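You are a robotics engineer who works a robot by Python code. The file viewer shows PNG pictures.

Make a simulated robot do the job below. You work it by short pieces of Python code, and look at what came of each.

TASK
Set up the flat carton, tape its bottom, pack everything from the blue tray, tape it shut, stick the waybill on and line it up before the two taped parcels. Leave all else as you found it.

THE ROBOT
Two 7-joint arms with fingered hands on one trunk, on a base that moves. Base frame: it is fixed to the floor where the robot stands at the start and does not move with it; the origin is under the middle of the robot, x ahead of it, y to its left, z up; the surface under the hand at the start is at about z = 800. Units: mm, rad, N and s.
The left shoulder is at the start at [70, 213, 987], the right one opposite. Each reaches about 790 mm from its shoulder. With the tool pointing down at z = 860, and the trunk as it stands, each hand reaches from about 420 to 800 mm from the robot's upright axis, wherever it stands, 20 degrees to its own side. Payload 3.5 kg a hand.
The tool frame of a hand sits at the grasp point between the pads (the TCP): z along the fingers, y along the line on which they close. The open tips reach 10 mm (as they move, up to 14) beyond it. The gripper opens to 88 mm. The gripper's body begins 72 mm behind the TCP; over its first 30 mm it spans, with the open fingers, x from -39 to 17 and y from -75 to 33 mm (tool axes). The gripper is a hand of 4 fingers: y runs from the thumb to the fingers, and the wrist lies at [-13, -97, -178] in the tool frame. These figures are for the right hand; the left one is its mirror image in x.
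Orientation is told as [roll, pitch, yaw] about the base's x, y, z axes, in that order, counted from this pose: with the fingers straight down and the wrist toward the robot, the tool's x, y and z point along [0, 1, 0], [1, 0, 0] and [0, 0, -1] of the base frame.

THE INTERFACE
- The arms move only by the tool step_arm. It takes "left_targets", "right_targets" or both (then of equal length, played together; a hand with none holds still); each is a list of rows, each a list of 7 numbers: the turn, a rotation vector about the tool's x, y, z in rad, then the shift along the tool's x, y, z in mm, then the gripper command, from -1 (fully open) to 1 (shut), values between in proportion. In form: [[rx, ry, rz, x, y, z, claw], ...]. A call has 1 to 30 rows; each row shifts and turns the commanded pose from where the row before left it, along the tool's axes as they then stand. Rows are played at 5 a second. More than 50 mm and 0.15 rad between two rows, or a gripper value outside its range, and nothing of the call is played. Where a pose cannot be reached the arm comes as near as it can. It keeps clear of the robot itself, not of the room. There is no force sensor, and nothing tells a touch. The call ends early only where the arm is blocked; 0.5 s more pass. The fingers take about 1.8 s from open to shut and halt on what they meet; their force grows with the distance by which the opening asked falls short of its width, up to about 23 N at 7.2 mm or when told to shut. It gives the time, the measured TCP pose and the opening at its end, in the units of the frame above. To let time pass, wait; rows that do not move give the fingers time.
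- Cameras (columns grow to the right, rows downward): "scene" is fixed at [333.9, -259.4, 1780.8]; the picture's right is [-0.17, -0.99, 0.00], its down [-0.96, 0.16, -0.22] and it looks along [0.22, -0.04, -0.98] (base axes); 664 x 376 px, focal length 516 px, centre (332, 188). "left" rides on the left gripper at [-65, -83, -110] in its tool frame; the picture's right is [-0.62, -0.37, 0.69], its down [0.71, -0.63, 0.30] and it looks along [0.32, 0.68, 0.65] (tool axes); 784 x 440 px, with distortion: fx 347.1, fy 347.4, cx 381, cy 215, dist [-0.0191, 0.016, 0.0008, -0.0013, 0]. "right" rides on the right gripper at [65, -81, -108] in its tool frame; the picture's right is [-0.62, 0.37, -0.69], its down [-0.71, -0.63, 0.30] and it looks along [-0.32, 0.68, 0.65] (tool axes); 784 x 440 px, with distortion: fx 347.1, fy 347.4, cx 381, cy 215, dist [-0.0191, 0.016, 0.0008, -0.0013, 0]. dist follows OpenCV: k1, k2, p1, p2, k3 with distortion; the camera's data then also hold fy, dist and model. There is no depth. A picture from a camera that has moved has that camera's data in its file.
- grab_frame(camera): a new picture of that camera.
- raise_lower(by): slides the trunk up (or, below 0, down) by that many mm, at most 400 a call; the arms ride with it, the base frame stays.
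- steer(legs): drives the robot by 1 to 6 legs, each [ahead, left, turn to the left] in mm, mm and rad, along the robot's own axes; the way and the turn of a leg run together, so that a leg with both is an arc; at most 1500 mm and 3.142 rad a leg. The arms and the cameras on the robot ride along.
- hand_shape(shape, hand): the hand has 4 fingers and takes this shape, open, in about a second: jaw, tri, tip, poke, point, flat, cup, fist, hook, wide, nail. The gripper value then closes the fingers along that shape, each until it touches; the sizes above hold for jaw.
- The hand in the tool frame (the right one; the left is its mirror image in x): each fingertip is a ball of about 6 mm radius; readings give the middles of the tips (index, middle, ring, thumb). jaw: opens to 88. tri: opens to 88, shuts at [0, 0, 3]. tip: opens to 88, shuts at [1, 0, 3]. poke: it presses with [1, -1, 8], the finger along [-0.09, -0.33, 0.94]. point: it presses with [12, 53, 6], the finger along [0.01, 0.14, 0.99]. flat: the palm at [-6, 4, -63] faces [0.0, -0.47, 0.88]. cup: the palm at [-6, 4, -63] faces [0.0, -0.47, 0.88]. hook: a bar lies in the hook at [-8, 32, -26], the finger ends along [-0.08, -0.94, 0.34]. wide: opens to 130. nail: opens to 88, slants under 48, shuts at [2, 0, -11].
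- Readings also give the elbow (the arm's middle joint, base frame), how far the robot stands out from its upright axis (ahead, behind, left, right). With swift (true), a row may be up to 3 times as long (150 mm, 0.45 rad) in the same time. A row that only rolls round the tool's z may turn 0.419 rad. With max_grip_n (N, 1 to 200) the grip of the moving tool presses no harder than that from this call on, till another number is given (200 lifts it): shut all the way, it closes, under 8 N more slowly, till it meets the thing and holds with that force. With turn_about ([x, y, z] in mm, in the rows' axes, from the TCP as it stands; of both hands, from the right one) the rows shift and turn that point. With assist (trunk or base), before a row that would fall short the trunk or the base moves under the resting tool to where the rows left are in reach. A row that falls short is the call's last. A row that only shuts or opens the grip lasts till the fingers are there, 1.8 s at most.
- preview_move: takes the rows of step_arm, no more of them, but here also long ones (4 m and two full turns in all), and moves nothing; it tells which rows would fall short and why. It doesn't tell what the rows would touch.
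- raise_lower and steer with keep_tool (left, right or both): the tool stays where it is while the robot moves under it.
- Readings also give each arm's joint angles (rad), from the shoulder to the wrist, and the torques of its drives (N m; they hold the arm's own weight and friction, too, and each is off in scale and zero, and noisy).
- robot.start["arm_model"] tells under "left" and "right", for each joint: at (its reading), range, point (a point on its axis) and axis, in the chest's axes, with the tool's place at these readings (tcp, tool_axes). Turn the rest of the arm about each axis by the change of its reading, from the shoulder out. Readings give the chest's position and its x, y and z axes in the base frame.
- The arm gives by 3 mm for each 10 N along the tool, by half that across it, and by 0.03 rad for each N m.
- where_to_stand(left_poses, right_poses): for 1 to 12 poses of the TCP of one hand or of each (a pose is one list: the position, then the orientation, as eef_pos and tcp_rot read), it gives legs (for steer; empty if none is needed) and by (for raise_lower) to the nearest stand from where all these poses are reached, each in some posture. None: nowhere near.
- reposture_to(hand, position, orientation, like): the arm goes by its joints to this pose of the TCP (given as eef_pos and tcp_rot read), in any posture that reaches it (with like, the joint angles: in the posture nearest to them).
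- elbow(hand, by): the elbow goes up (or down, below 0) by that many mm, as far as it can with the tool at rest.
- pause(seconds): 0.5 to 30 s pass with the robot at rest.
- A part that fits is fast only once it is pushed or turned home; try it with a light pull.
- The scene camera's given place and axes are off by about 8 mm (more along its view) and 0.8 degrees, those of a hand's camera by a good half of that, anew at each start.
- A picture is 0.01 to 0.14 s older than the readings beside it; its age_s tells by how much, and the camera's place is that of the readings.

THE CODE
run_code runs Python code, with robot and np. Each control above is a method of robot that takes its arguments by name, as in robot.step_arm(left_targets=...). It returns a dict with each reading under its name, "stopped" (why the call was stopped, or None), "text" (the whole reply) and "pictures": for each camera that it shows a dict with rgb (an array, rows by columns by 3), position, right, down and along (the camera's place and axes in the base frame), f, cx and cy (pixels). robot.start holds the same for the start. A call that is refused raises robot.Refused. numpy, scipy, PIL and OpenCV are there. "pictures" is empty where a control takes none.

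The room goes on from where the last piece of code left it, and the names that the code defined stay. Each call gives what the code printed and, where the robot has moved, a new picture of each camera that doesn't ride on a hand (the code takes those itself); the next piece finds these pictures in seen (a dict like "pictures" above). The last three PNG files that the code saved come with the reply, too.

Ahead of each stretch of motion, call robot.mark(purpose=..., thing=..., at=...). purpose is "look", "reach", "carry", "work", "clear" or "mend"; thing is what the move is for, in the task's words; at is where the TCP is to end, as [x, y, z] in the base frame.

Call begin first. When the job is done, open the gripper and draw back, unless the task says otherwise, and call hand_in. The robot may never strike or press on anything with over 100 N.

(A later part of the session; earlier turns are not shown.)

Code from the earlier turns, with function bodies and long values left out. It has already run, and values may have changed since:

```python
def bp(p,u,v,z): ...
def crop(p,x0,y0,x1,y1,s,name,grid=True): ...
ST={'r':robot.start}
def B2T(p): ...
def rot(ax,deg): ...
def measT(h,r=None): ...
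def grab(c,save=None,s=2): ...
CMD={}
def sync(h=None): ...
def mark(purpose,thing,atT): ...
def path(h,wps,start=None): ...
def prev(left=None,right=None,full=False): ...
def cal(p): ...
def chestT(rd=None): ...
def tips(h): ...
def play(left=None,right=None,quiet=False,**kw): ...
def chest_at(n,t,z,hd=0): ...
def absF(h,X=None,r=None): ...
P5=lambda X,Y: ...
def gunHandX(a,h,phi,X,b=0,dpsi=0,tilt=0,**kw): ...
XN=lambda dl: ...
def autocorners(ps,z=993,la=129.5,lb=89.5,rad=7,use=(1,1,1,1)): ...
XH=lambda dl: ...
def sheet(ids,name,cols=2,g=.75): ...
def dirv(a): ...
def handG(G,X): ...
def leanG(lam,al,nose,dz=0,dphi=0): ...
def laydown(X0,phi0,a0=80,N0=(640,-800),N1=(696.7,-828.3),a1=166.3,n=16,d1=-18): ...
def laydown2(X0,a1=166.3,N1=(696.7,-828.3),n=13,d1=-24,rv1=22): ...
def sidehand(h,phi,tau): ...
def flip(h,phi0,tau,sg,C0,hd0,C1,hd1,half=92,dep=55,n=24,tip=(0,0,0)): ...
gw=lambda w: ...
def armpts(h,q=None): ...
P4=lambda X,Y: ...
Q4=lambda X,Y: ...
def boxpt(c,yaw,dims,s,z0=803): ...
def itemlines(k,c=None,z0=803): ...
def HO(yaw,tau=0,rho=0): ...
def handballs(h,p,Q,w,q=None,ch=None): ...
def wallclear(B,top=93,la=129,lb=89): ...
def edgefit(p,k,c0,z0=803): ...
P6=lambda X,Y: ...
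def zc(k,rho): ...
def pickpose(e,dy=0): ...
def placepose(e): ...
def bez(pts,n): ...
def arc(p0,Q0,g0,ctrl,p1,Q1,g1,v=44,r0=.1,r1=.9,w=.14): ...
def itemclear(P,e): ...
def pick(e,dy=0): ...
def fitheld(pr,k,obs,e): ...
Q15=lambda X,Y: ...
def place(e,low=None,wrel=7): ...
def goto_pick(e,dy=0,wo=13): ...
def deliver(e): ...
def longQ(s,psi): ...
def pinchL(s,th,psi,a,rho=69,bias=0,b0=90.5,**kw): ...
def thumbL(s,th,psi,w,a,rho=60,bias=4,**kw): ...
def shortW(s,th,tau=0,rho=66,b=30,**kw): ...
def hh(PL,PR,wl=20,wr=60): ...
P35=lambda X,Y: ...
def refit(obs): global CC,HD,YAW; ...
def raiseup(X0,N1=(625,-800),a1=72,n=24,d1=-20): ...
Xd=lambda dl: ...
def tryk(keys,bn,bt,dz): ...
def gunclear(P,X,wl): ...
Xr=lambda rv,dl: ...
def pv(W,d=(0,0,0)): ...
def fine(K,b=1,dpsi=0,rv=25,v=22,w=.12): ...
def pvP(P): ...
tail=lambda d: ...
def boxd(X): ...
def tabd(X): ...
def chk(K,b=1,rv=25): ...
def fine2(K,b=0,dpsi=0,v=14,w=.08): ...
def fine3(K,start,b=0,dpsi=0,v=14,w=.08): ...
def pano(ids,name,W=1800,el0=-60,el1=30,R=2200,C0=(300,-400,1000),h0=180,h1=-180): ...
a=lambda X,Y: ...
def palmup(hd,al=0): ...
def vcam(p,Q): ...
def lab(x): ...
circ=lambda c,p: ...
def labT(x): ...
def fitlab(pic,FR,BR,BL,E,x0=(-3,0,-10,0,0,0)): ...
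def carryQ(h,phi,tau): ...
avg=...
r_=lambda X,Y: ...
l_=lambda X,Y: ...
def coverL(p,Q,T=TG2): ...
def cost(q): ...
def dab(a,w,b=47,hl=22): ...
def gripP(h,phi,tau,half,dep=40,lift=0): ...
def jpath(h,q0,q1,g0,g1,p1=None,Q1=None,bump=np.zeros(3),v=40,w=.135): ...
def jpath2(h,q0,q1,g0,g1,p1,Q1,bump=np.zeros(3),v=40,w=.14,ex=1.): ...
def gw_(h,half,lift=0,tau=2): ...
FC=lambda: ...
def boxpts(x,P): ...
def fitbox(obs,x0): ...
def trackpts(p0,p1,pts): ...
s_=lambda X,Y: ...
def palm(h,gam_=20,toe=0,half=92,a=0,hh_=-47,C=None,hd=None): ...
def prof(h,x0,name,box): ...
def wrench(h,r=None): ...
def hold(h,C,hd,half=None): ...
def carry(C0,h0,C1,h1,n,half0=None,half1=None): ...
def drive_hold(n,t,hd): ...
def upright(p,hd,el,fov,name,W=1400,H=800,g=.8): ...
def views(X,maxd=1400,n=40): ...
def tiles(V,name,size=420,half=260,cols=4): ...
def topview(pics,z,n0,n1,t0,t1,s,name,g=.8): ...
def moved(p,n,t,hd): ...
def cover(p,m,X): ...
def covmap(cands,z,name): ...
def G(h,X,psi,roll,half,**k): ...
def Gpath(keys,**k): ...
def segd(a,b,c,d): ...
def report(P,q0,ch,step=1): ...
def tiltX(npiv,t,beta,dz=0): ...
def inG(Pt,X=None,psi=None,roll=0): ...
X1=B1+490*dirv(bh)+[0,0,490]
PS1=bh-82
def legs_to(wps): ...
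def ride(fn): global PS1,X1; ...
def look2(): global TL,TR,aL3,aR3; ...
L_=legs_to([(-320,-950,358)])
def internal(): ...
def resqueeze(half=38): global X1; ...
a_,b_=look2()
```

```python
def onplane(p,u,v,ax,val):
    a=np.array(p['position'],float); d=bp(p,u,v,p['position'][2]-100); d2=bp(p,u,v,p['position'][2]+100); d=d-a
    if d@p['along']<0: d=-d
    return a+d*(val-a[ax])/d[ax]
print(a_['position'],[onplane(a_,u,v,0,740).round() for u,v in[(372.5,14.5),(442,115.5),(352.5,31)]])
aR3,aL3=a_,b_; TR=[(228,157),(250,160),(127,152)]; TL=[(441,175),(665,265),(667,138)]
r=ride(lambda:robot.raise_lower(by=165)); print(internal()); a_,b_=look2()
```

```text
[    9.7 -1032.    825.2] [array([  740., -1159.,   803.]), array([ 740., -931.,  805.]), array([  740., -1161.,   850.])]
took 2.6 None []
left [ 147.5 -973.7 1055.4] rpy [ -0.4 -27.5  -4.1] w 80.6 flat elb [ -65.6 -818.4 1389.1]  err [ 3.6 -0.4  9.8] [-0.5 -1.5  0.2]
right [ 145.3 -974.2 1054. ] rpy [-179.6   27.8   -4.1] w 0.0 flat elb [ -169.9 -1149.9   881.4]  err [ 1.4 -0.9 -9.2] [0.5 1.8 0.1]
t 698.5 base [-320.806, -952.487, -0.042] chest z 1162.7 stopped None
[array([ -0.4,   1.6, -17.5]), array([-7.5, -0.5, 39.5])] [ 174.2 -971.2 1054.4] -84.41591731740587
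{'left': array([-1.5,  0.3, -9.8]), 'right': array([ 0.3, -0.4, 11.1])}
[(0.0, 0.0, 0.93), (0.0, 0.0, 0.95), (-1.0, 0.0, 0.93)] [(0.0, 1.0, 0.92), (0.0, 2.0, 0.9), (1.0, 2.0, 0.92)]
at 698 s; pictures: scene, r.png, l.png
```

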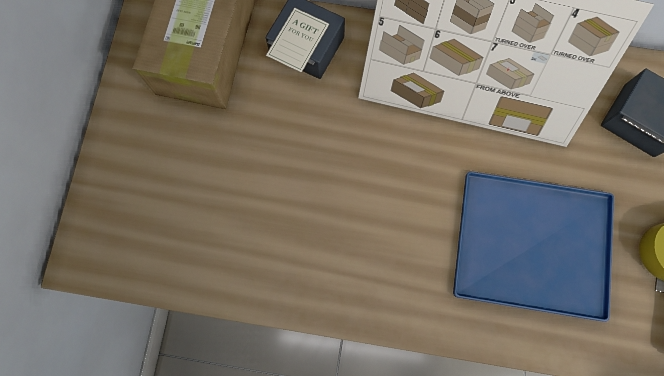

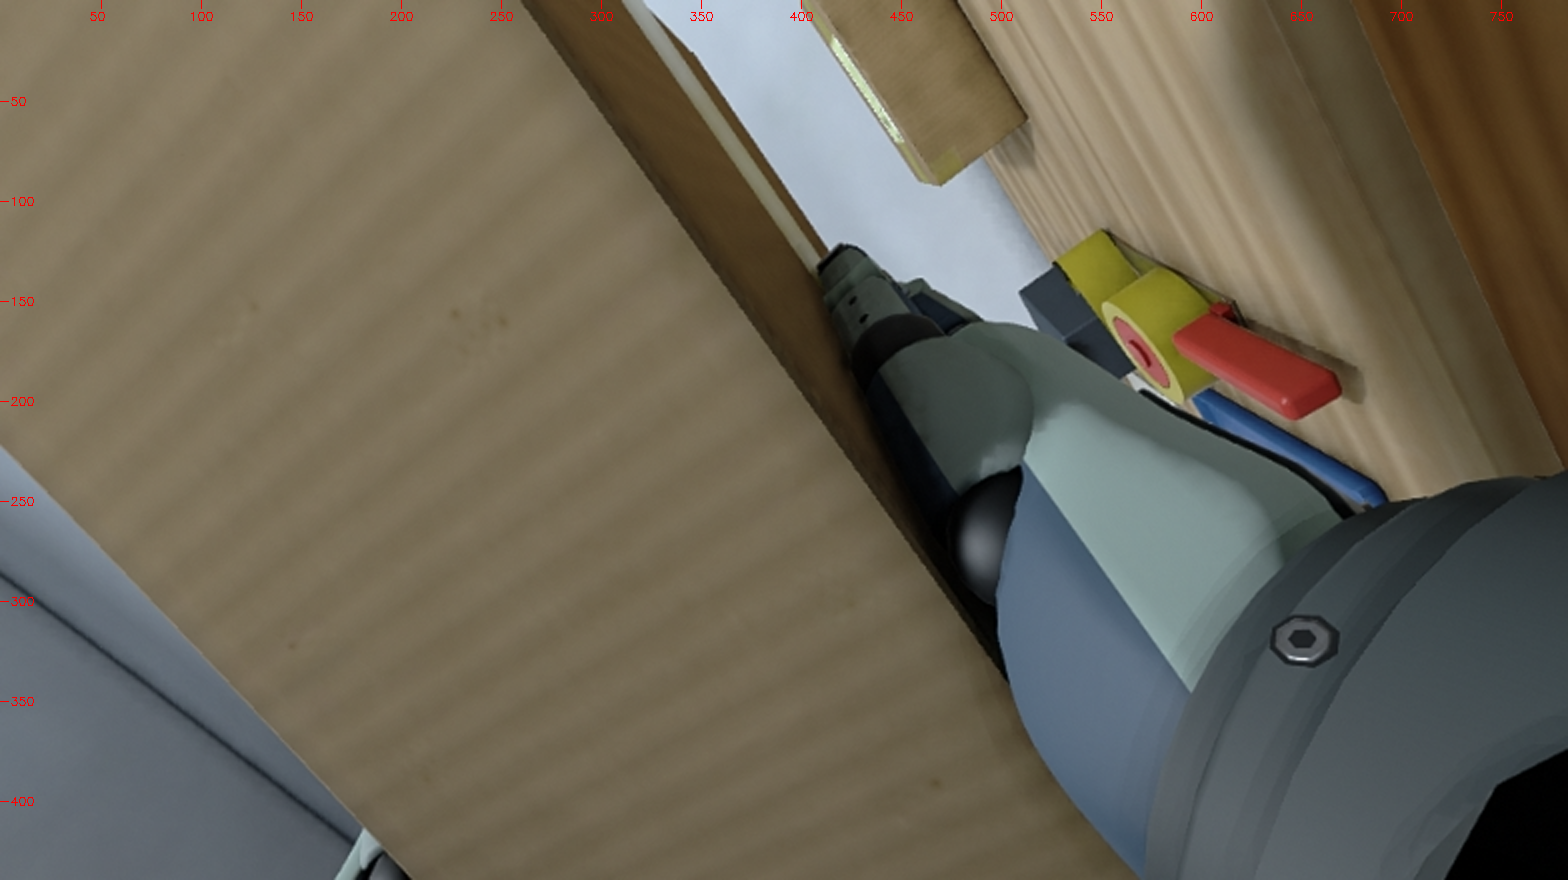

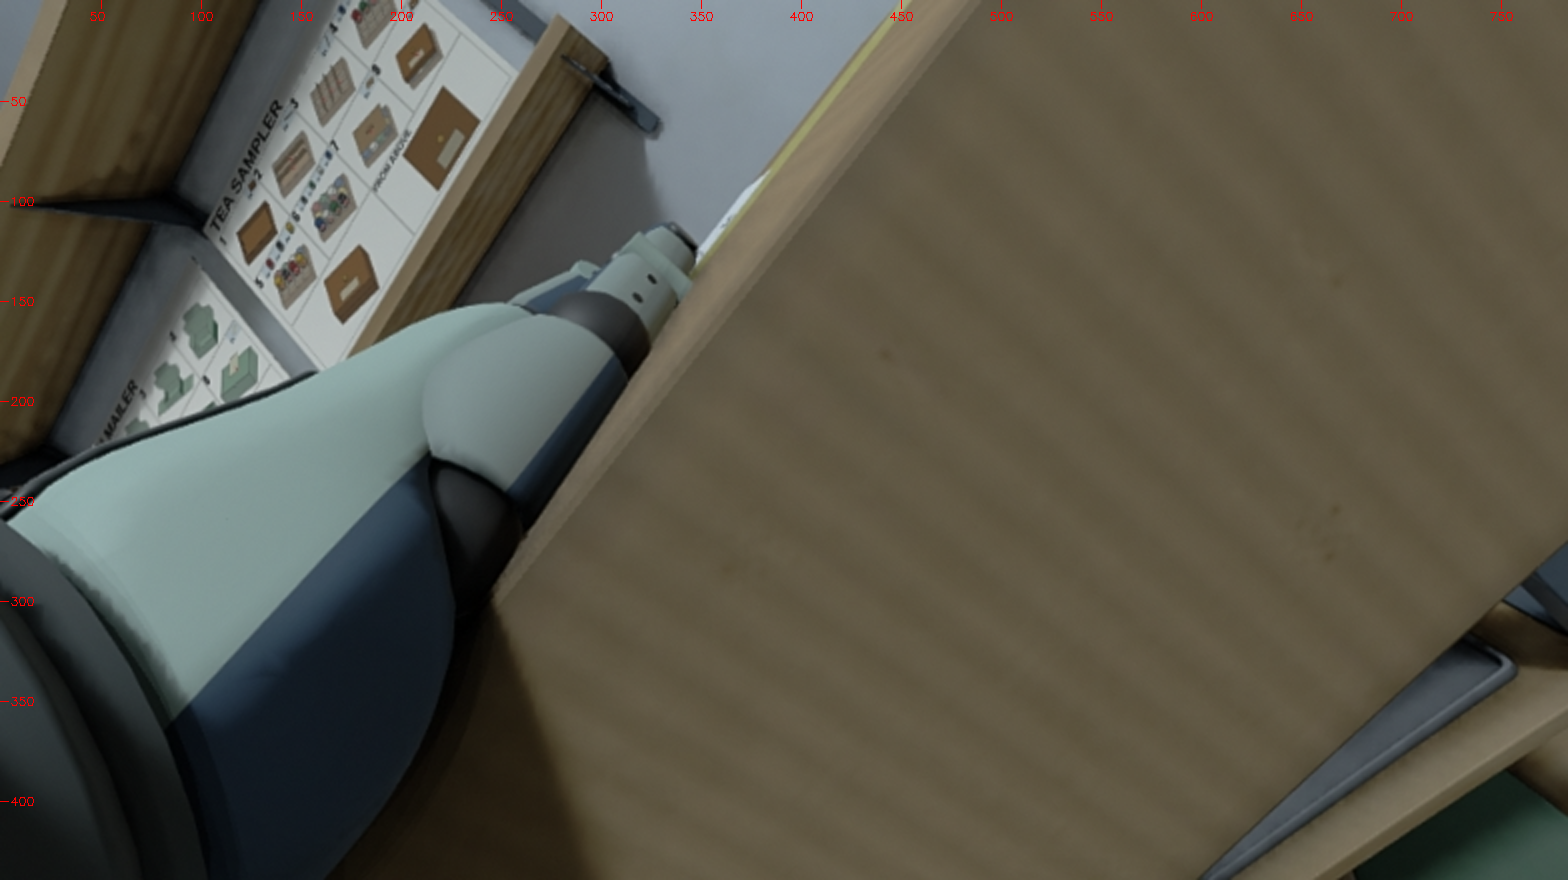

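```python
qn={h:np.array(ST['r'][h+'_joint angles']) for h in('left','right')}
TC=-1045.; BETA=29
for bn,bt,bh2 in[(50,-970,-8),(50,-1020,-3)]:
    ch=chest_at(bn,bt,1163,bh2); X2=np.array([bn,bt,1054.])+494*dirv(bh2)
    P=Gpath([(X2,bh2-82,-90,38,0),(tiltX(672,TC,BETA),-90,-(90-BETA),38,5)])
    e=P['right'][-1]; P['right']+=[(e[0]+[-x,0,0],e[1],-1) for x in(50,100,160)]; e=P['left'][-1]; P['left']+=[(e[0]+[-x,x/2,20],e[1],-1) for x in(50,100,160)]
    print(bn,bt,bh2); report(P,qn,ch)
```

```text
50 -970 -8
left err 0.0 margin 0.09 (7, 4)
right err 0.0 margin 0.35 (4, 2)
0 Lelb [ 344. -854. 1367.] Lwr [ 376. -998. 1149.] Relb [  158. -1168.   876.] Rwr [ 354. -998.  932.] forearms 217 [ 2.4 -0.1  1.   2.1  1.1  0.5  0.6] [ 0.2 -0.   2.1  1.8 -1.1 -0.1 -0.2]
1 Lelb [ 375. -834. 1341.] Lwr [ 405. -999. 1133.] Relb [  156. -1164.   876.] Rwr [ 362. -999.  920.] forearms 217 [ 2.3 -0.   1.   2.   1.   0.5  0.4] [ 0.2 -0.   2.1  1.7 -1.  -0.  -0.2]
2 Lelb [ 396. -820. 1315.] Lwr [  436. -1001.  1116.] Relb [  162. -1163.   877.] Rwr [  371. -1001.   909.] forearms 217 [2.2 0.  0.9 1.9 1.  0.4 0.3] [ 0.2 -0.   2.1  1.6 -1.   0.  -0.2]
3 Lelb [ 411. -814. 1291.] Lwr [  469. -1002.  1098.] Relb [  171. -1163.   880.] Rwr [  383. -1002.   898.] forearms 217 [2.1 0.  0.9 1.8 0.9 0.3 0.1] [ 0.2 -0.   2.1  1.6 -1.   0.1 -0.1]
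4 Lelb [ 421. -815. 1266.] Lwr [  503. -1003.  1078.] Relb [  184. -1164.   884.] Rwr [  397. -1003.   888.] forearms 217 [2.  0.  0.9 1.6 0.8 0.2 0. ] [ 0.3 -0.   2.1  1.5 -1.   0.2 -0. ]
5 Lelb [ 412. -790. 1295.] Lwr [ 453. -978. 1098.] Relb [  140. -1167.   872.] Rwr [  347. -1003.   888.] forearms 236 [2.1 0.1 0.9 1.9 0.9 0.3 0.2] [ 0.1 -0.   2.1  1.6 -1.1  0.2 -0.2]
6 Lelb [ 407. -779. 1306.] Lwr [ 403. -953. 1098.] Relb [   88. -1166.   868.] Rwr [  297. -1003.   888.] forearms 240 [2.1 0.2 0.9 2.2 1.  0.4 0.3] [-0.1  0.   2.1  1.8 -1.1  0.1 -0.3]
7 Lelb [ 395. -791. 1324.] Lwr [ 343. -923. 1098.] Relb [   27. -1167.   874.] Rwr [  237. -1003.   888.] forearms 248 [2.2 0.1 0.9 2.4 1.  0.5 0.6] [-0.3  0.   2.1  1.9 -1.  -0.  -0.4]
7 Lelb [ 395. -791. 1324.] Lwr [ 343. -923. 1098.] Relb [   27. -1167.   874.] Rwr [  237. -1003.   888.] forearms 248 [2.2 0.1 0.9 2.4 1.  0.5 0.6] [-0.3  0.   2.1  1.9 -1.  -0.  -0.4]
50 -1020 -3
left err 0.0 margin 0.05 (7, 4)
right err 0.0 margin 0.26 (4, 2)
0 Lelb [ 335. -874. 1367.] Lwr [  377. -1016.  1149.] Relb [  173. -1202.   876.] Rwr [  355. -1018.   932.] forearms 217 [ 2.4 -0.1  1.   2.1  1.1  0.5  0.6] [ 0.2 -0.   2.1  1.8 -1.1 -0.1 -0.2]
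1 Lelb [ 363. -848. 1341.] Lwr [  406. -1012.  1133.] Relb [  169. -1192.   877.] Rwr [  362. -1015.   920.] forearms 217 [ 2.3 -0.   0.9  2.1  1.   0.5  0.4] [ 0.2 -0.1  2.1  1.7 -1.1 -0.1 -0.2]
2 Lelb [ 381. -832. 1318.] Lwr [  436. -1009.  1116.] Relb [  175. -1186.   879.] Rwr [  372. -1011.   909.] forearms 217 [2.2 0.  0.9 1.9 0.9 0.4 0.2] [ 0.2 -0.1  2.1  1.6 -1.1  0.  -0.2]
3 Lelb [ 394. -824. 1295.] Lwr [  469. -1006.  1098.] Relb [  184. -1179.   883.] Rwr [  383. -1007.   898.] forearms 217 [2.1 0.1 0.9 1.8 0.8 0.3 0.1] [ 0.2 -0.1  2.1  1.5 -1.1  0.1 -0.1]
4 Lelb [ 405. -822. 1270.] Lwr [  503. -1003.  1078.] Relb [  197. -1173.   888.] Rwr [  397. -1003.   888.] forearms 217 [ 2.   0.1  0.8  1.7  0.7  0.2 -0.1] [ 0.2 -0.1  2.1  1.4 -1.1  0.2 -0.1]
5 Lelb [ 392. -795. 1299.] Lwr [ 453. -978. 1098.] Relb [  150. -1175.   876.] Rwr [  347. -1003.   888.] forearms 236 [2.1 0.2 0.9 2.  0.8 0.3 0. ] [ 0.1 -0.1  2.1  1.6 -1.1  0.1 -0.2]
6 Lelb [ 384. -778. 1311.] Lwr [ 403. -953. 1098.] Relb [   98. -1175.   873.] Rwr [  297. -1003.   888.] forearms 240 [2.2 0.2 0.9 2.2 0.8 0.4 0.2] [-0.1 -0.1  2.1  1.7 -1.1 -0.  -0.3]
7 Lelb [ 376. -774. 1323.] Lwr [ 343. -923. 1098.] Relb [   39. -1178.   881.] Rwr [  237. -1003.   888.] forearms 248 [2.2 0.2 0.9 2.5 0.9 0.5 0.4] [-0.3 -0.1  2.1  1.9 -1.1 -0.1 -0.4]
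7 Lelb [ 376. -774. 1323.] Lwr [ 343. -923. 1098.] Relb [   39. -1178.   881.] Rwr [  237. -1003.   888.] forearms 248 [2.2 0.2 0.9 2.5 0.9 0.5 0.4] [-0.3 -0.1  2.1  1.9 -1.1 -0.1 -0.4]
at 698 s; pictures: none, as the robot has not moved
```

```python
aR3,aL3=a_,b_
L_=legs_to([(15,-965,-8)]); print(L_)
r=ride(lambda:robot.steer(legs=L_)); resqueeze()
Xs=tiltX(668,TC,BETA,16); PP=Gpath([(X1,PS1,-90,38,0),(Xs+[-10,0,25],-90,-(90-BETA+3),38,8),(Xs,-90,-(90-BETA),38,3)]); r=prev(PP['left'],PP['right'])
if 'every row is in reach' in r['text'] and r is not None:
    play(PP['left'],PP['right']); X1,PS1=Xs,-90.; print([absF(h).round(1) for h in PP],tips('right').round(),internal()); a_,b_=look2()
```

```text
[[335.6886237886576, 18.027428572244993, -0.09746062851486492]]
took 7.9 None []
left [  488.8 -1029.7  1055.5] rpy [ -0.3 -27.6  -9.6] w 0.2 flat elb [ 287.6 -861.4 1391.9]  err [ 0.6 -1.7 10.3] [-0.6 -1.5  0. ]
right [  484.9 -1030.3  1054.6] rpy [-179.5   27.7   -9.6] w 0.0 flat elb [  156.6 -1177.9   880.1]  err [-3.2 -2.3 -8.2] [ 0.7  1.6 -0.1]
t 706.4 base [27.384, -964.061, -0.135] chest z 1162.3 stopped None
[array([  0.5,   1.1, -19.2]), array([-9.4,  0.2, 39.3])] [  518.5 -1028.7  1054. ] -89.74442481212253
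[array([ -1.9,  -0.3, -10.3]), array([1.9, 0.3, 8.2])]
[array([ -0.6,   0.7, -18.4]), array([-2.4,  0.5, 37.5])]
every row is in reach
left fingertips at the last pose, as now bent (base frame): [[276.0, -1224.0, 934.0], [291.0, -1210.0, 930.0], [295.0, -1192.0, 930.0], [240.0, -1224.0, 955.0]]
right fingertips at the last pose, as now bent (base frame): [[235.0, -1209.0, 853.0], [251.0, -1197.0, 847.0], [253.0, -1177.0, 848.0], [195.0, -1211.0, 868.0]]
left [  590.2 -1044.9   924.2] rpy [-5.2  1.1 -8.3] w 0.2 flat elb [ 385.3 -821.8 1289.6]  err [ 8.2 -0.8 11.1] [-0.6 -1.4  0.7]
right [  587.7 -1045.    922.8] rpy [171.4  55.7 -15.8] w 0.0 flat elb [  178.  -1164.4   889.3]  err [-2.8 -0.9 -5.7] [0.2 1.3 0. ]
t 710.1 base [27.289, -964.093, -0.135] chest z 1163.5 stopped None
[array([-14. ,  -0.8, -10.8]), array([10.9,  2.7, 30.6])] [[  613. -1066.   845.]
 [  624. -1049.   839.]
 [  620. -1029.   842.]
 [  576. -1078.   863.]] {'left': array([ -9.2,  -1.3, -11.4]), 'right': array([ 4. , -0.9,  6.6])}
[(-5.0, -8.0, 0.83), (-5.0, -8.0, 0.9), (-4.0, -8.0, 0.84)] [(2.0, 3.0, 0.88), (-2.0, 2.0, 0.82), (-1.0, 4.0, 0.88)]
at 710 s; pictures: scene, r.png, l.png
```

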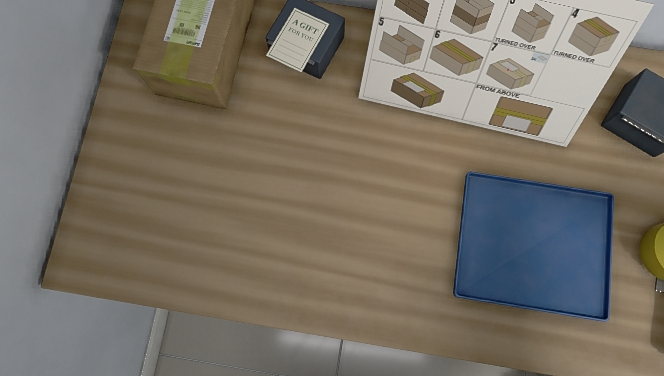

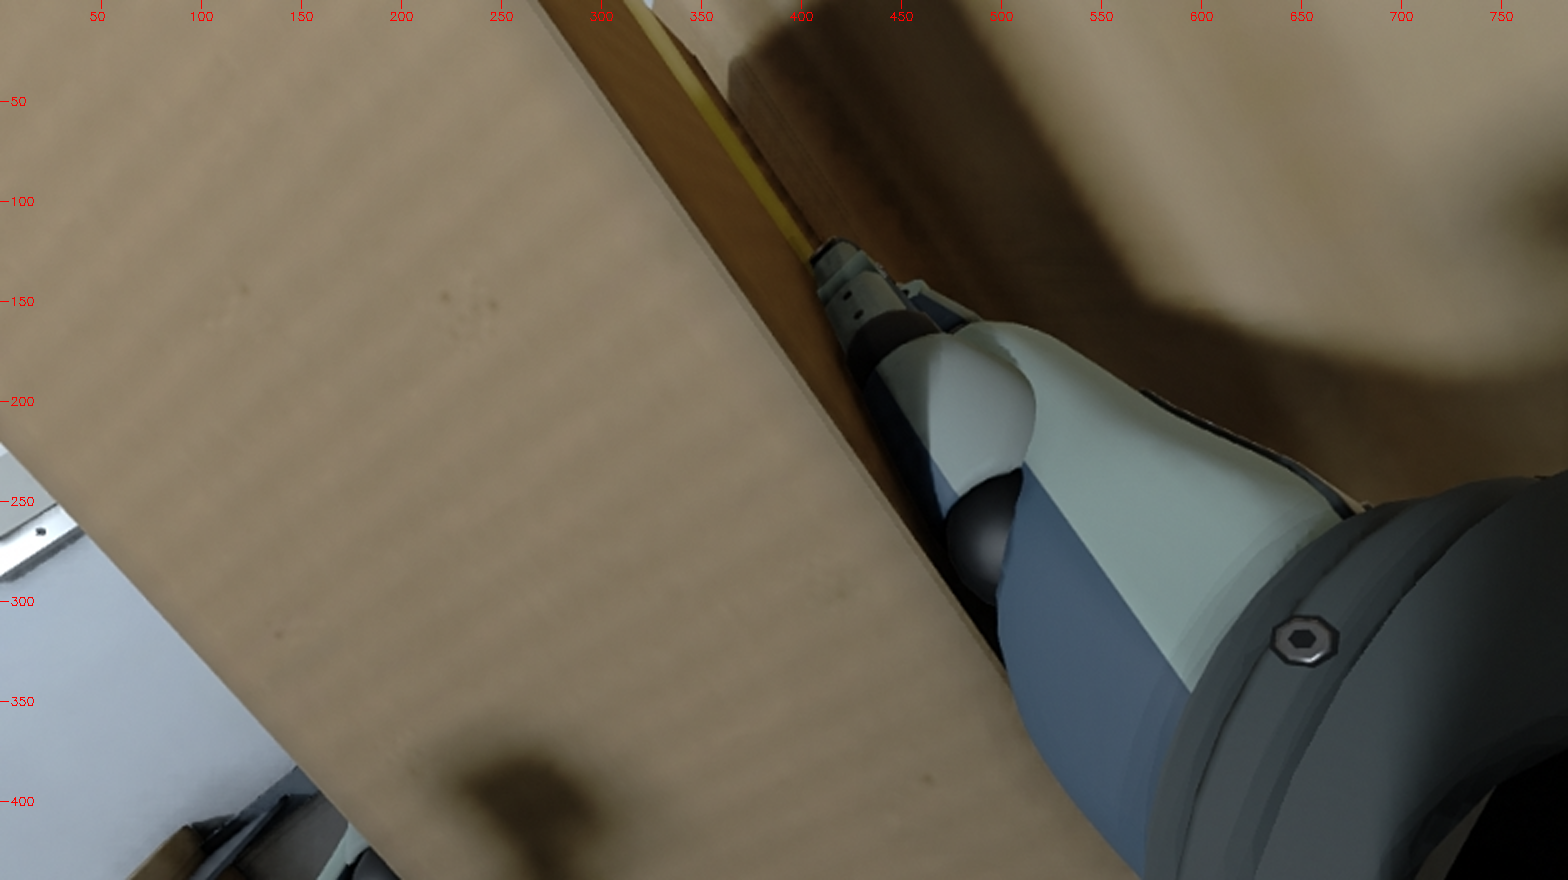

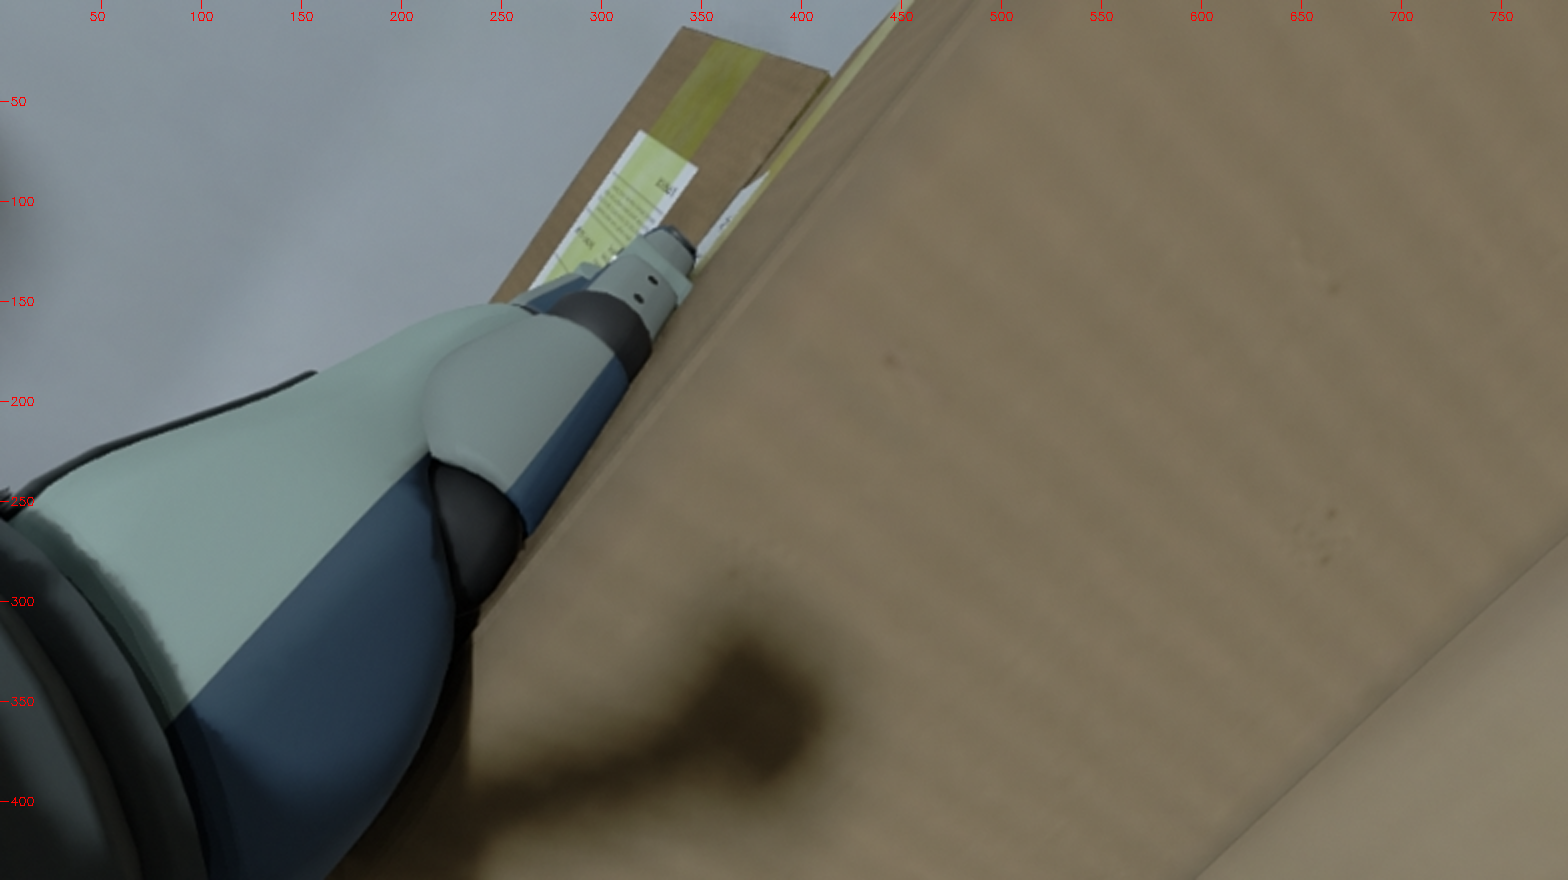

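```python
print('parcel top corners',[bp(b_,u,v,898).round() for u,v in[(341.5,13.5),(415,35.5)]])
RL=-(90-BETA); Xd=tiltX(668,TC,BETA,-3)
PP=Gpath([(X1,-90,RL,38,0),(Xd,-90,RL,42,4)])
eR=G('right',Xd,-90,RL,49); eL=G('left',Xd,-90,RL,85)
PP['right']+=path('right',[dict(p=eR[0],n=2),dict(n=1),dict(d=[-70,0,-2],n=5),dict(d=[-65,0,-4],n=6),dict(d=[-32,0,0],n=4)],start=PP['right'][-1])
PP['left']+=path('left',[dict(p=eL[0]+[-8,0,5],n=3),dict(d=[-15,5,12],n=5),dict(d=[-55,25,5],n=10)],start=PP['left'][-1])
print([len(v) for v in PP.values()]); r=prev(PP['left'],PP['right'])
```

```text
parcel top corners [array([  874., -1161.,   898.]), array([  738., -1162.,   898.])]
[22, 22]
every row is in reach
left fingertips at the last pose, as now bent (base frame): [[234.0, -1177.0, 977.0], [250.0, -1165.0, 971.0], [252.0, -1145.0, 974.0], [198.0, -1178.0, 999.0]]
right fingertips at the last pose, as now bent (base frame): [[73.0, -1154.0, 817.0], [88.0, -1141.0, 811.0], [90.0, -1122.0, 813.0], [33.0, -1154.0, 834.0]]
at 710 s; pictures: scene
```

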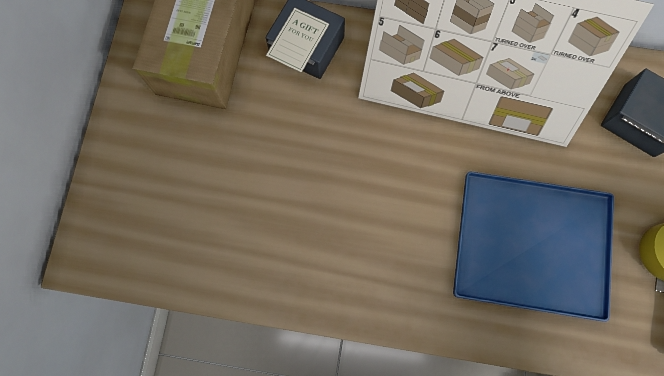

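```python
mark('carry','the carton before the taped parcel',PP['right'][6][0])
play(PP['left'][:7],PP['right'][:7]); print([absF(h).round(1) for h in PP],tips('right').round()); aR3,aL3=a_,b_; a_=avg('right',2); b_=avg('left',2); crop(a_,0,0,784,440,2,'r.png'); crop(b_,0,0,784,440,2,'l.png')
```

```text
left [  597.7 -1045.1   941.3] rpy [-5.1  2.6 -9.1] w 80.7 flat elb [ 385.6 -817.3 1293.8]  err [ 0.9 -0.9  1.1] [-0.3  0.1 -0.1]
right [  587.  -1046.8   900.4] rpy [171.3  54.5 -15.5] w 80.9 flat elb [  170.1 -1165.6   888. ]  err [ 1.9 -2.7  0.6] [-0.2  0.2  0.3]
t 712.2 base [27.289, -964.093, -0.135] chest z 1162.4 stopped None
[array([-1.2,  1.6,  2.8]), array([ 0.4, -0.9,  5.8])] [[  616. -1067.   830.]
 [  625. -1051.   822.]
 [  621. -1030.   820.]
 [  577. -1085.   842.]]
at 713 s; pictures: scene, r.png, l.png
```

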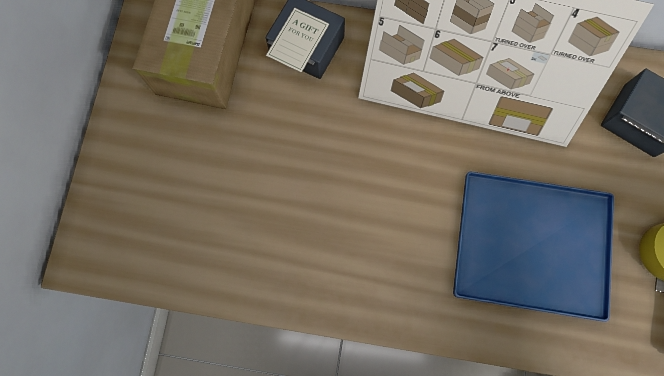

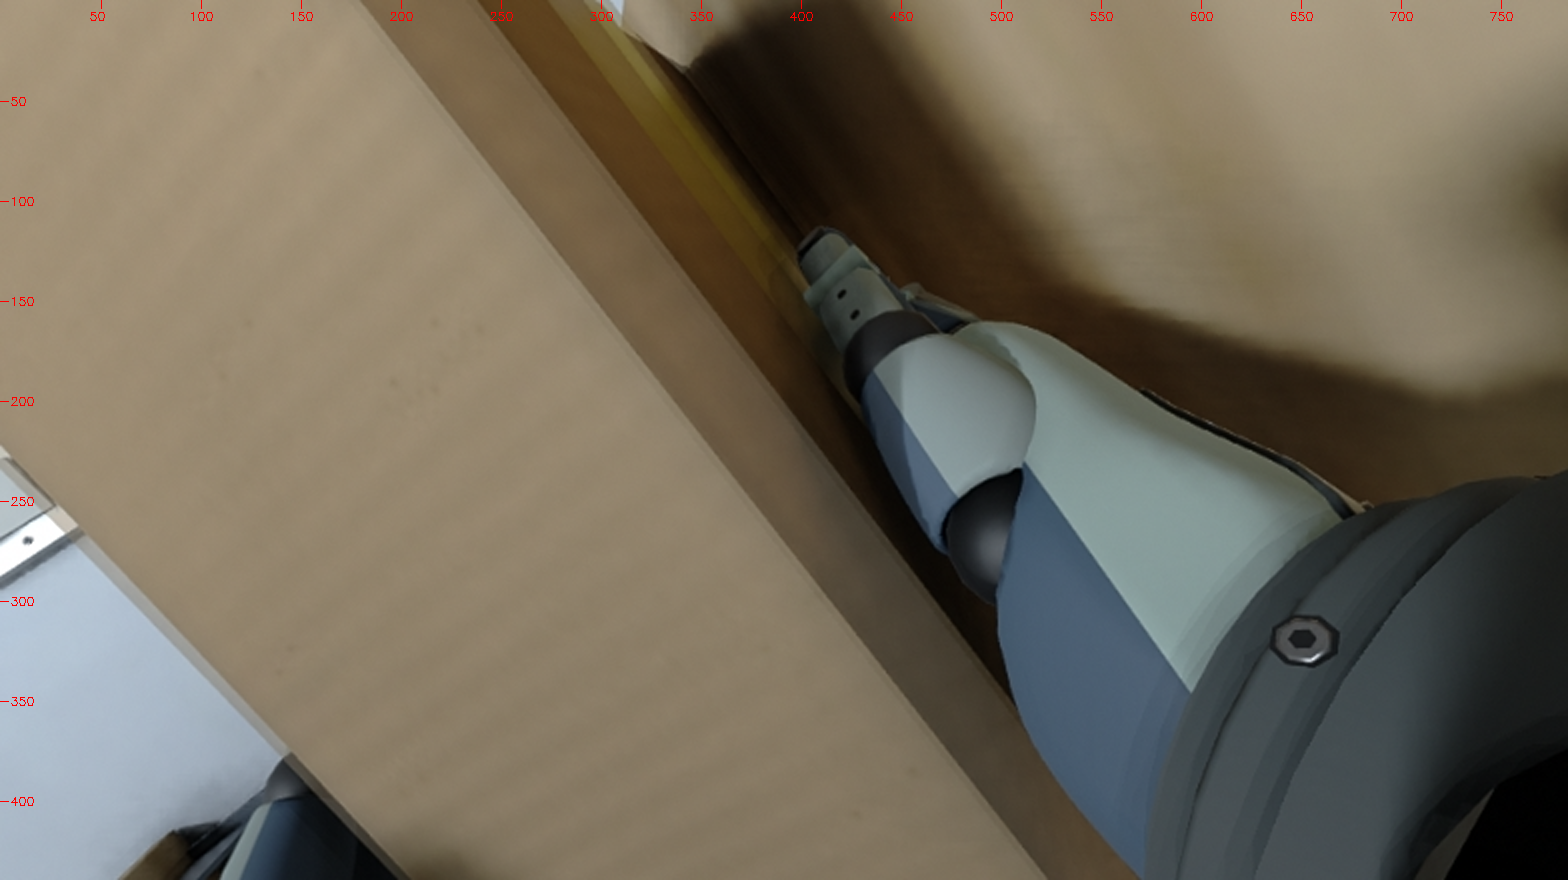

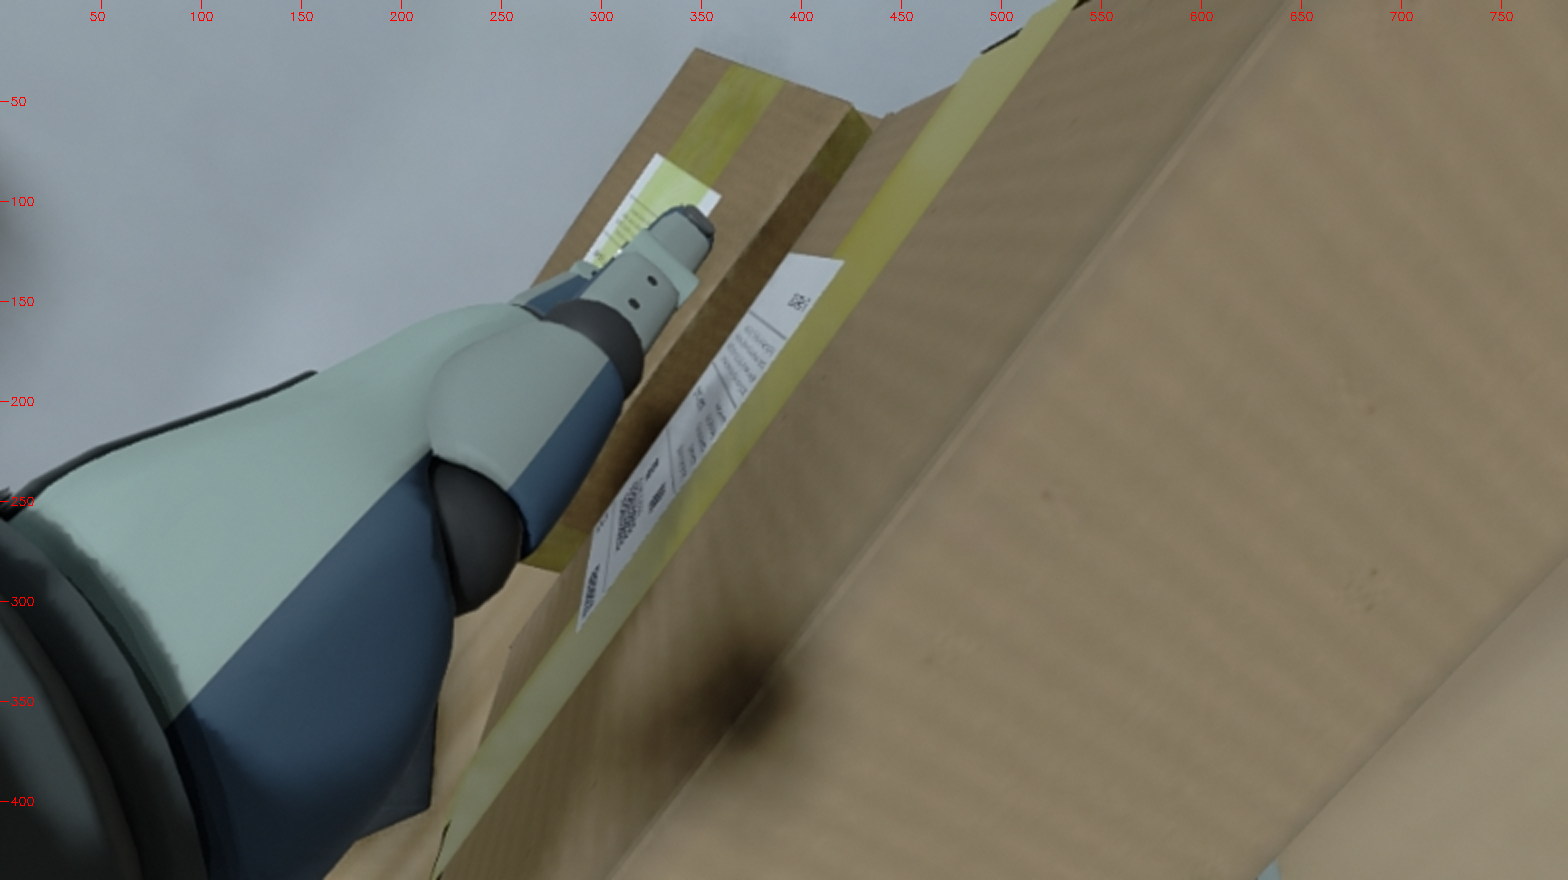

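```python
mark('clear','the hand under the carton',PP['right'][-1][0])
play(PP['left'][7:],PP['right'][7:]); print([absF(h).round(1) for h in PP],tips('right').round(),tips('left').round()); a_=cal(grab('right','r.png')); b_=cal(grab('left','l.png'))
```

```text
left [  526.3 -1013.6   959.5] rpy [-5.1  2.6 -9.1] w 80.7 flat elb [ 367.9 -783.2 1332. ]  err [-0.4  0.6  2.3] [-0.3  0.1 -0.1]
right [  419.5 -1046.9   894.2] rpy [171.2  54.2 -15.7] w 0.2 flat elb [   50.  -1194.8   866.1]  err [ 1.3 -2.7  0.4] [-0.3 -0.1  0.3]
t 716.8 base [27.289, -964.093, -0.135] chest z 1163.8 stopped None
[array([0.4, 0.6, 1.1]), array([0.2, 0. , 0.5])] [[  448. -1067.   821.]
 [  458. -1051.   811.]
 [  453. -1032.   814.]
 [  410. -1085.   835.]] [[  605. -1035.   978.]
 [  617. -1017.   972.]
 [  613.  -996.   973.]
 [  570. -1051.  1000.]]
at 717 s; pictures: scene, r.png, l.png
```

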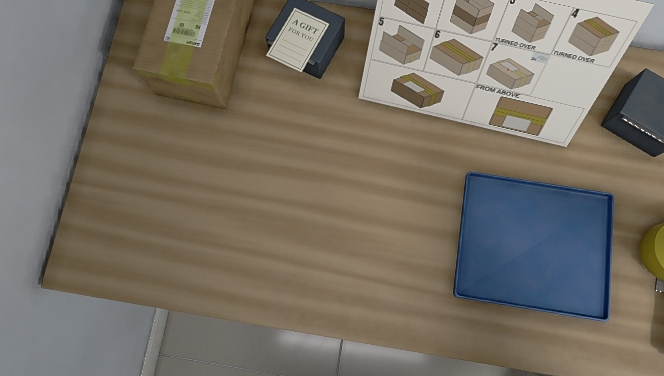

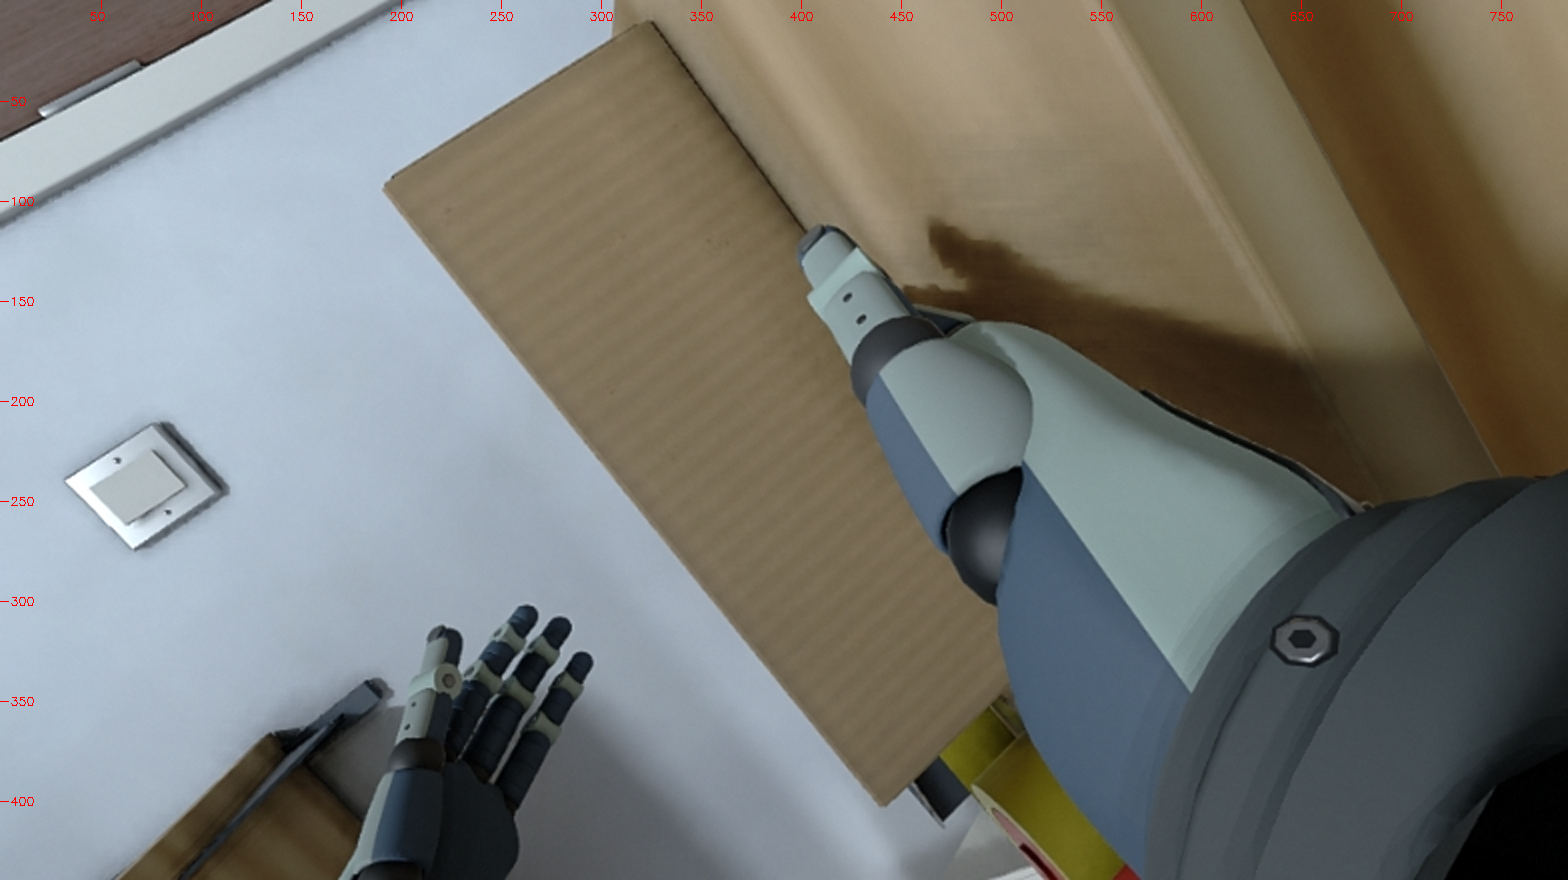

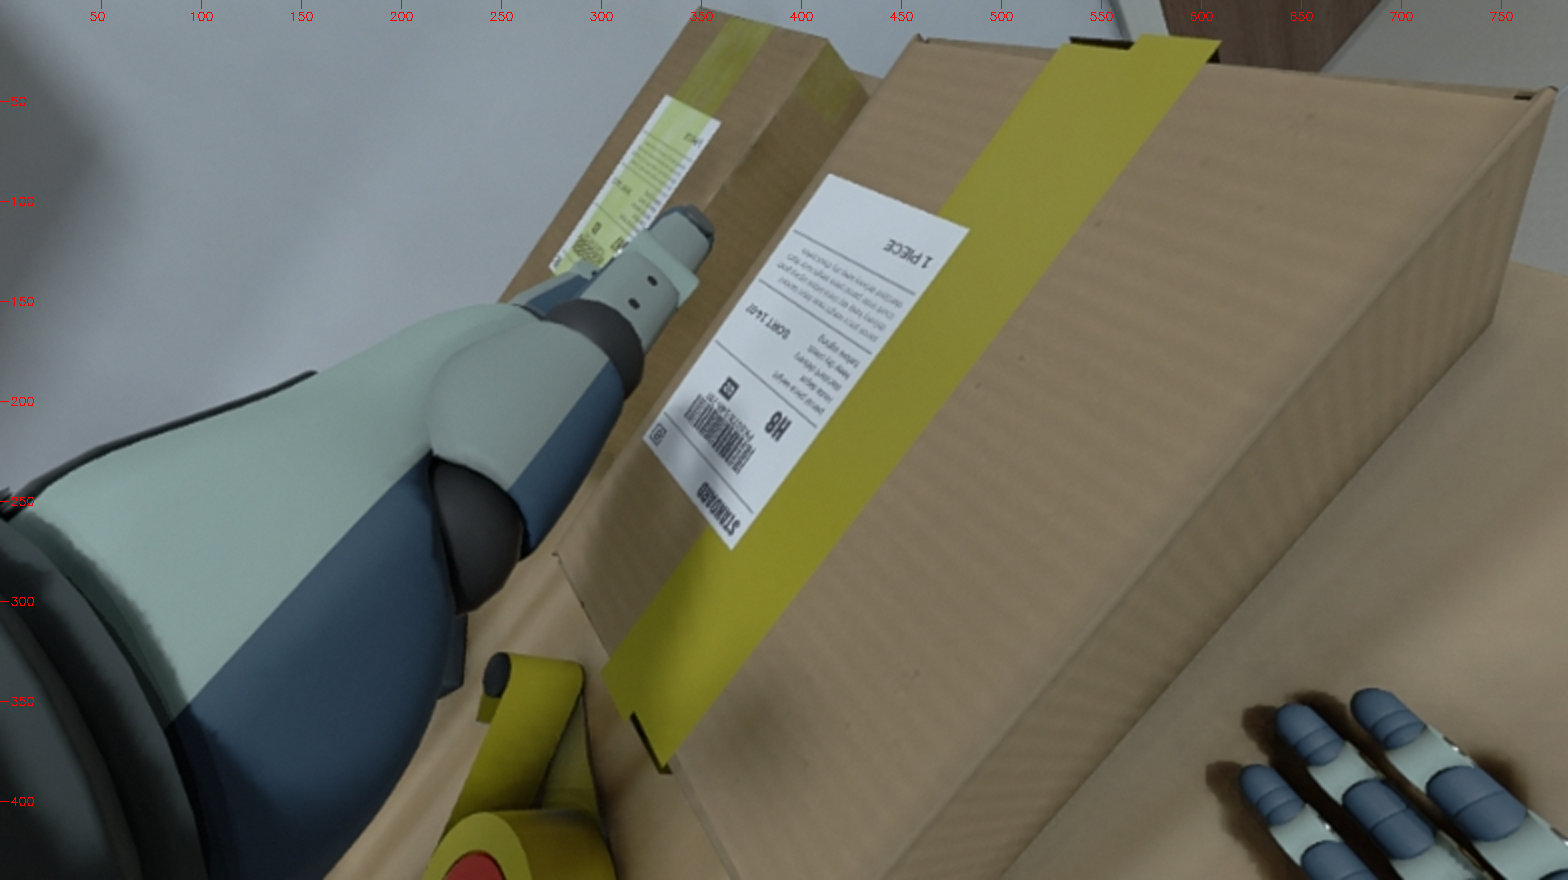

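```python
obs=[(b_,(132,-92,0),(277.5,276)),(b_,(-132,-92,0),(459,17.5)),(b_,(-132,92,0),(777.5,44)),(b_,(-132,92,-103),(746.5,161)),(a_,(-132,92,0),(192,93.5)),(a_,(132,92,0),(441.5,403)),(a_,(-132,92,-103),(327,10))]
x=fitbox([(p,(P[0],-P[1],P[2]),uv) for p,P,uv in obs],[580,-1045,903,90,0,0]); print(boxpts(x,[(132,-92,0),(132,92,0),(-132,-92,0),(-132,92,0)]).round(1))
print([bp(b_,u,v,902).round() for u,v in[(277.5,276),(459,17.5),(777.5,44)]],bp(b_,746.5,161,800).round(),bp(b_,500,439,800).round(),bp(a_,327,10,800).round(),bp(a_,402,115,800).round())
print('parcel',[bp(b_,u,v,898).round() for u,v in[(350.5,3),(413,19.5),(355,99)]],bp(b_,291,247,800).round())
```

```text
top centre [  581.9 -1046.9   902.6] hd 92.9 pitch(nose down +) -0.2 roll 1.0 res 5.5 bottom corners z [801.5 798.4 800.7 797.7]
[[  483.2  -919.9   904.5]
 [  667.   -910.4   901.4]
 [  496.8 -1183.5   903.7]
 [  680.5 -1174.    900.6]]
[array([ 667., -909.,  902.]), array([  680., -1169.,   902.]), array([  496., -1185.,   902.])] [  495. -1184.   800.] [ 484. -945.  800.] [  498. -1183.   800.] [  497. -1097.   800.]
parcel [array([  874., -1162.,   898.]), array([  740., -1161.,   898.]), array([  741., -1073.,   898.])] [ 813. -866.  800.]
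at 717 s; pictures: none, as the robot has not moved
```

```python
TL_={'left':np.array([[-10.5,81.1,-21.4],[9.1,89.1,-15.],[27.9,81.3,-19.4]]),'right':np.array([[10,80.8,-20.9],[-8.9,89.3,-15.8],[-27.4,81.8,-19.7]])}
QP={'right':CMD['right'][1],'left':rot('z',-10)@CMD['left'][1]}
def pushpose(h,nf,t,z):
    W=TL_[h]@QP[h].T; k=W[:,0].argmax(); return np.array([nf-6.5,t,z])-W[k]
tL,tR=-968,-1122
PP={'left':path('left',[dict(p=pushpose('left',472,tL,945),R=QP['left'],n=5),dict(p=pushpose('left',472,tL,850),n=4),dict(p=pushpose('left',490,tL,848),n=2),dict(p=pushpose('left',537,tL,848),n=7),dict(n=1)]),
    'right':path('right',[dict(p=pushpose('right',468,tR,830),n=5),dict(p=pushpose('right',474,tR,832),n=4),dict(p=pushpose('right',490,tR,832),n=2),dict(p=pushpose('right',536,tR,832),n=7),dict(n=1)])}
r=prev(PP['left'],PP['right']); qn={h:np.array(ST['r'][h+'_joint angles']) for h in('left','right')}; report(PP,qn,chestT(),step=4)
for h in PP: print(h,(PP[h][-1][0]+TL_[h]@QP[h].T).round(1).tolist())
```

```text
left hand would fall short: row 5 (row 5: joint 4 at its end (1 is at the shoulder); short by 12.0 mm and 0.017 rad; another posture of the arm reaches the last pose; with assist the robot looks for a place from which the rows are in reach)
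left fingertips at the last pose, as now bent (base frame): [[166.0, -1098.0, 858.0], [184.0, -1088.0, 852.0], [190.0, -1069.0, 854.0], [127.0, -1096.0, 880.0]]
right fingertips at the last pose, as now bent (base frame): [[118.0, -1246.0, 840.0], [133.0, -1234.0, 832.0], [135.0, -1215.0, 834.0], [75.0, -1250.0, 855.0]]
left err 8.0 margin 0.00 (4, 4)
right err 0.0 margin 0.40 (0, 5)
0 Lelb [ 366. -774. 1336.] Lwr [ 415. -957. 1133.] Relb [   15. -1185.   872.] Rwr [  222. -1018.   873.] forearms 330 [2.3 0.1 0.9 2.  0.8 0.2 0.2] [-0.2  0.1  2.1  1.9 -1.1 -0.  -0.3]
4 Lelb [ 346. -771. 1361.] Lwr [ 311. -900. 1116.] Relb [   13. -1237.   877.] Rwr [  226. -1077.   887.] forearms 302 [2.4 0.1 0.9 2.5 0.8 0.5 0.4] [-0.2  0.3  2.1  2.1 -1.   0.1 -0.2]
8 Lelb [ 400. -807. 1265.] Lwr [ 302. -894. 1020.] Relb [   19. -1237.   876.] Rwr [  232. -1077.   889.] forearms 236 [2.  0.  0.7 2.4 0.8 0.8 0.4] [-0.2  0.3  2.1  2.1 -1.   0.1 -0.2]
12 Lelb [ 407. -763. 1256.] Lwr [ 334. -894. 1018.] Relb [   48. -1237.   873.] Rwr [  261. -1077.   889.] forearms 236 [2.  0.2 0.7 2.3 0.7 0.8 0.1] [-0.1  0.3  2.1  2.  -1.   0.2 -0.2]
16 Lelb [ 408. -738. 1249.] Lwr [ 361. -894. 1018.] Relb [   74. -1237.   872.] Rwr [  287. -1077.   889.] forearms 236 [ 1.9  0.3  0.7  2.2  0.7  0.7 -0. ] [-0.   0.3  2.1  1.9 -1.   0.2 -0.1]
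18 Lelb [ 408. -732. 1247.] Lwr [ 367. -894. 1018.] Relb [   81. -1237.   873.] Rwr [  294. -1077.   889.] forearms 236 [ 1.9  0.3  0.7  2.2  0.7  0.7 -0.1] [ 0.   0.3  2.1  1.9 -1.   0.2 -0.1]
left [[517.1, -983.5, 856.4], [530.5, -968.0, 848.0], [529.5, -947.4, 851.2]]
right [[517.7, -1138.9, 837.6], [529.5, -1122.0, 832.0], [524.9, -1102.3, 834.3]]
at 717 s; pictures: scene
```

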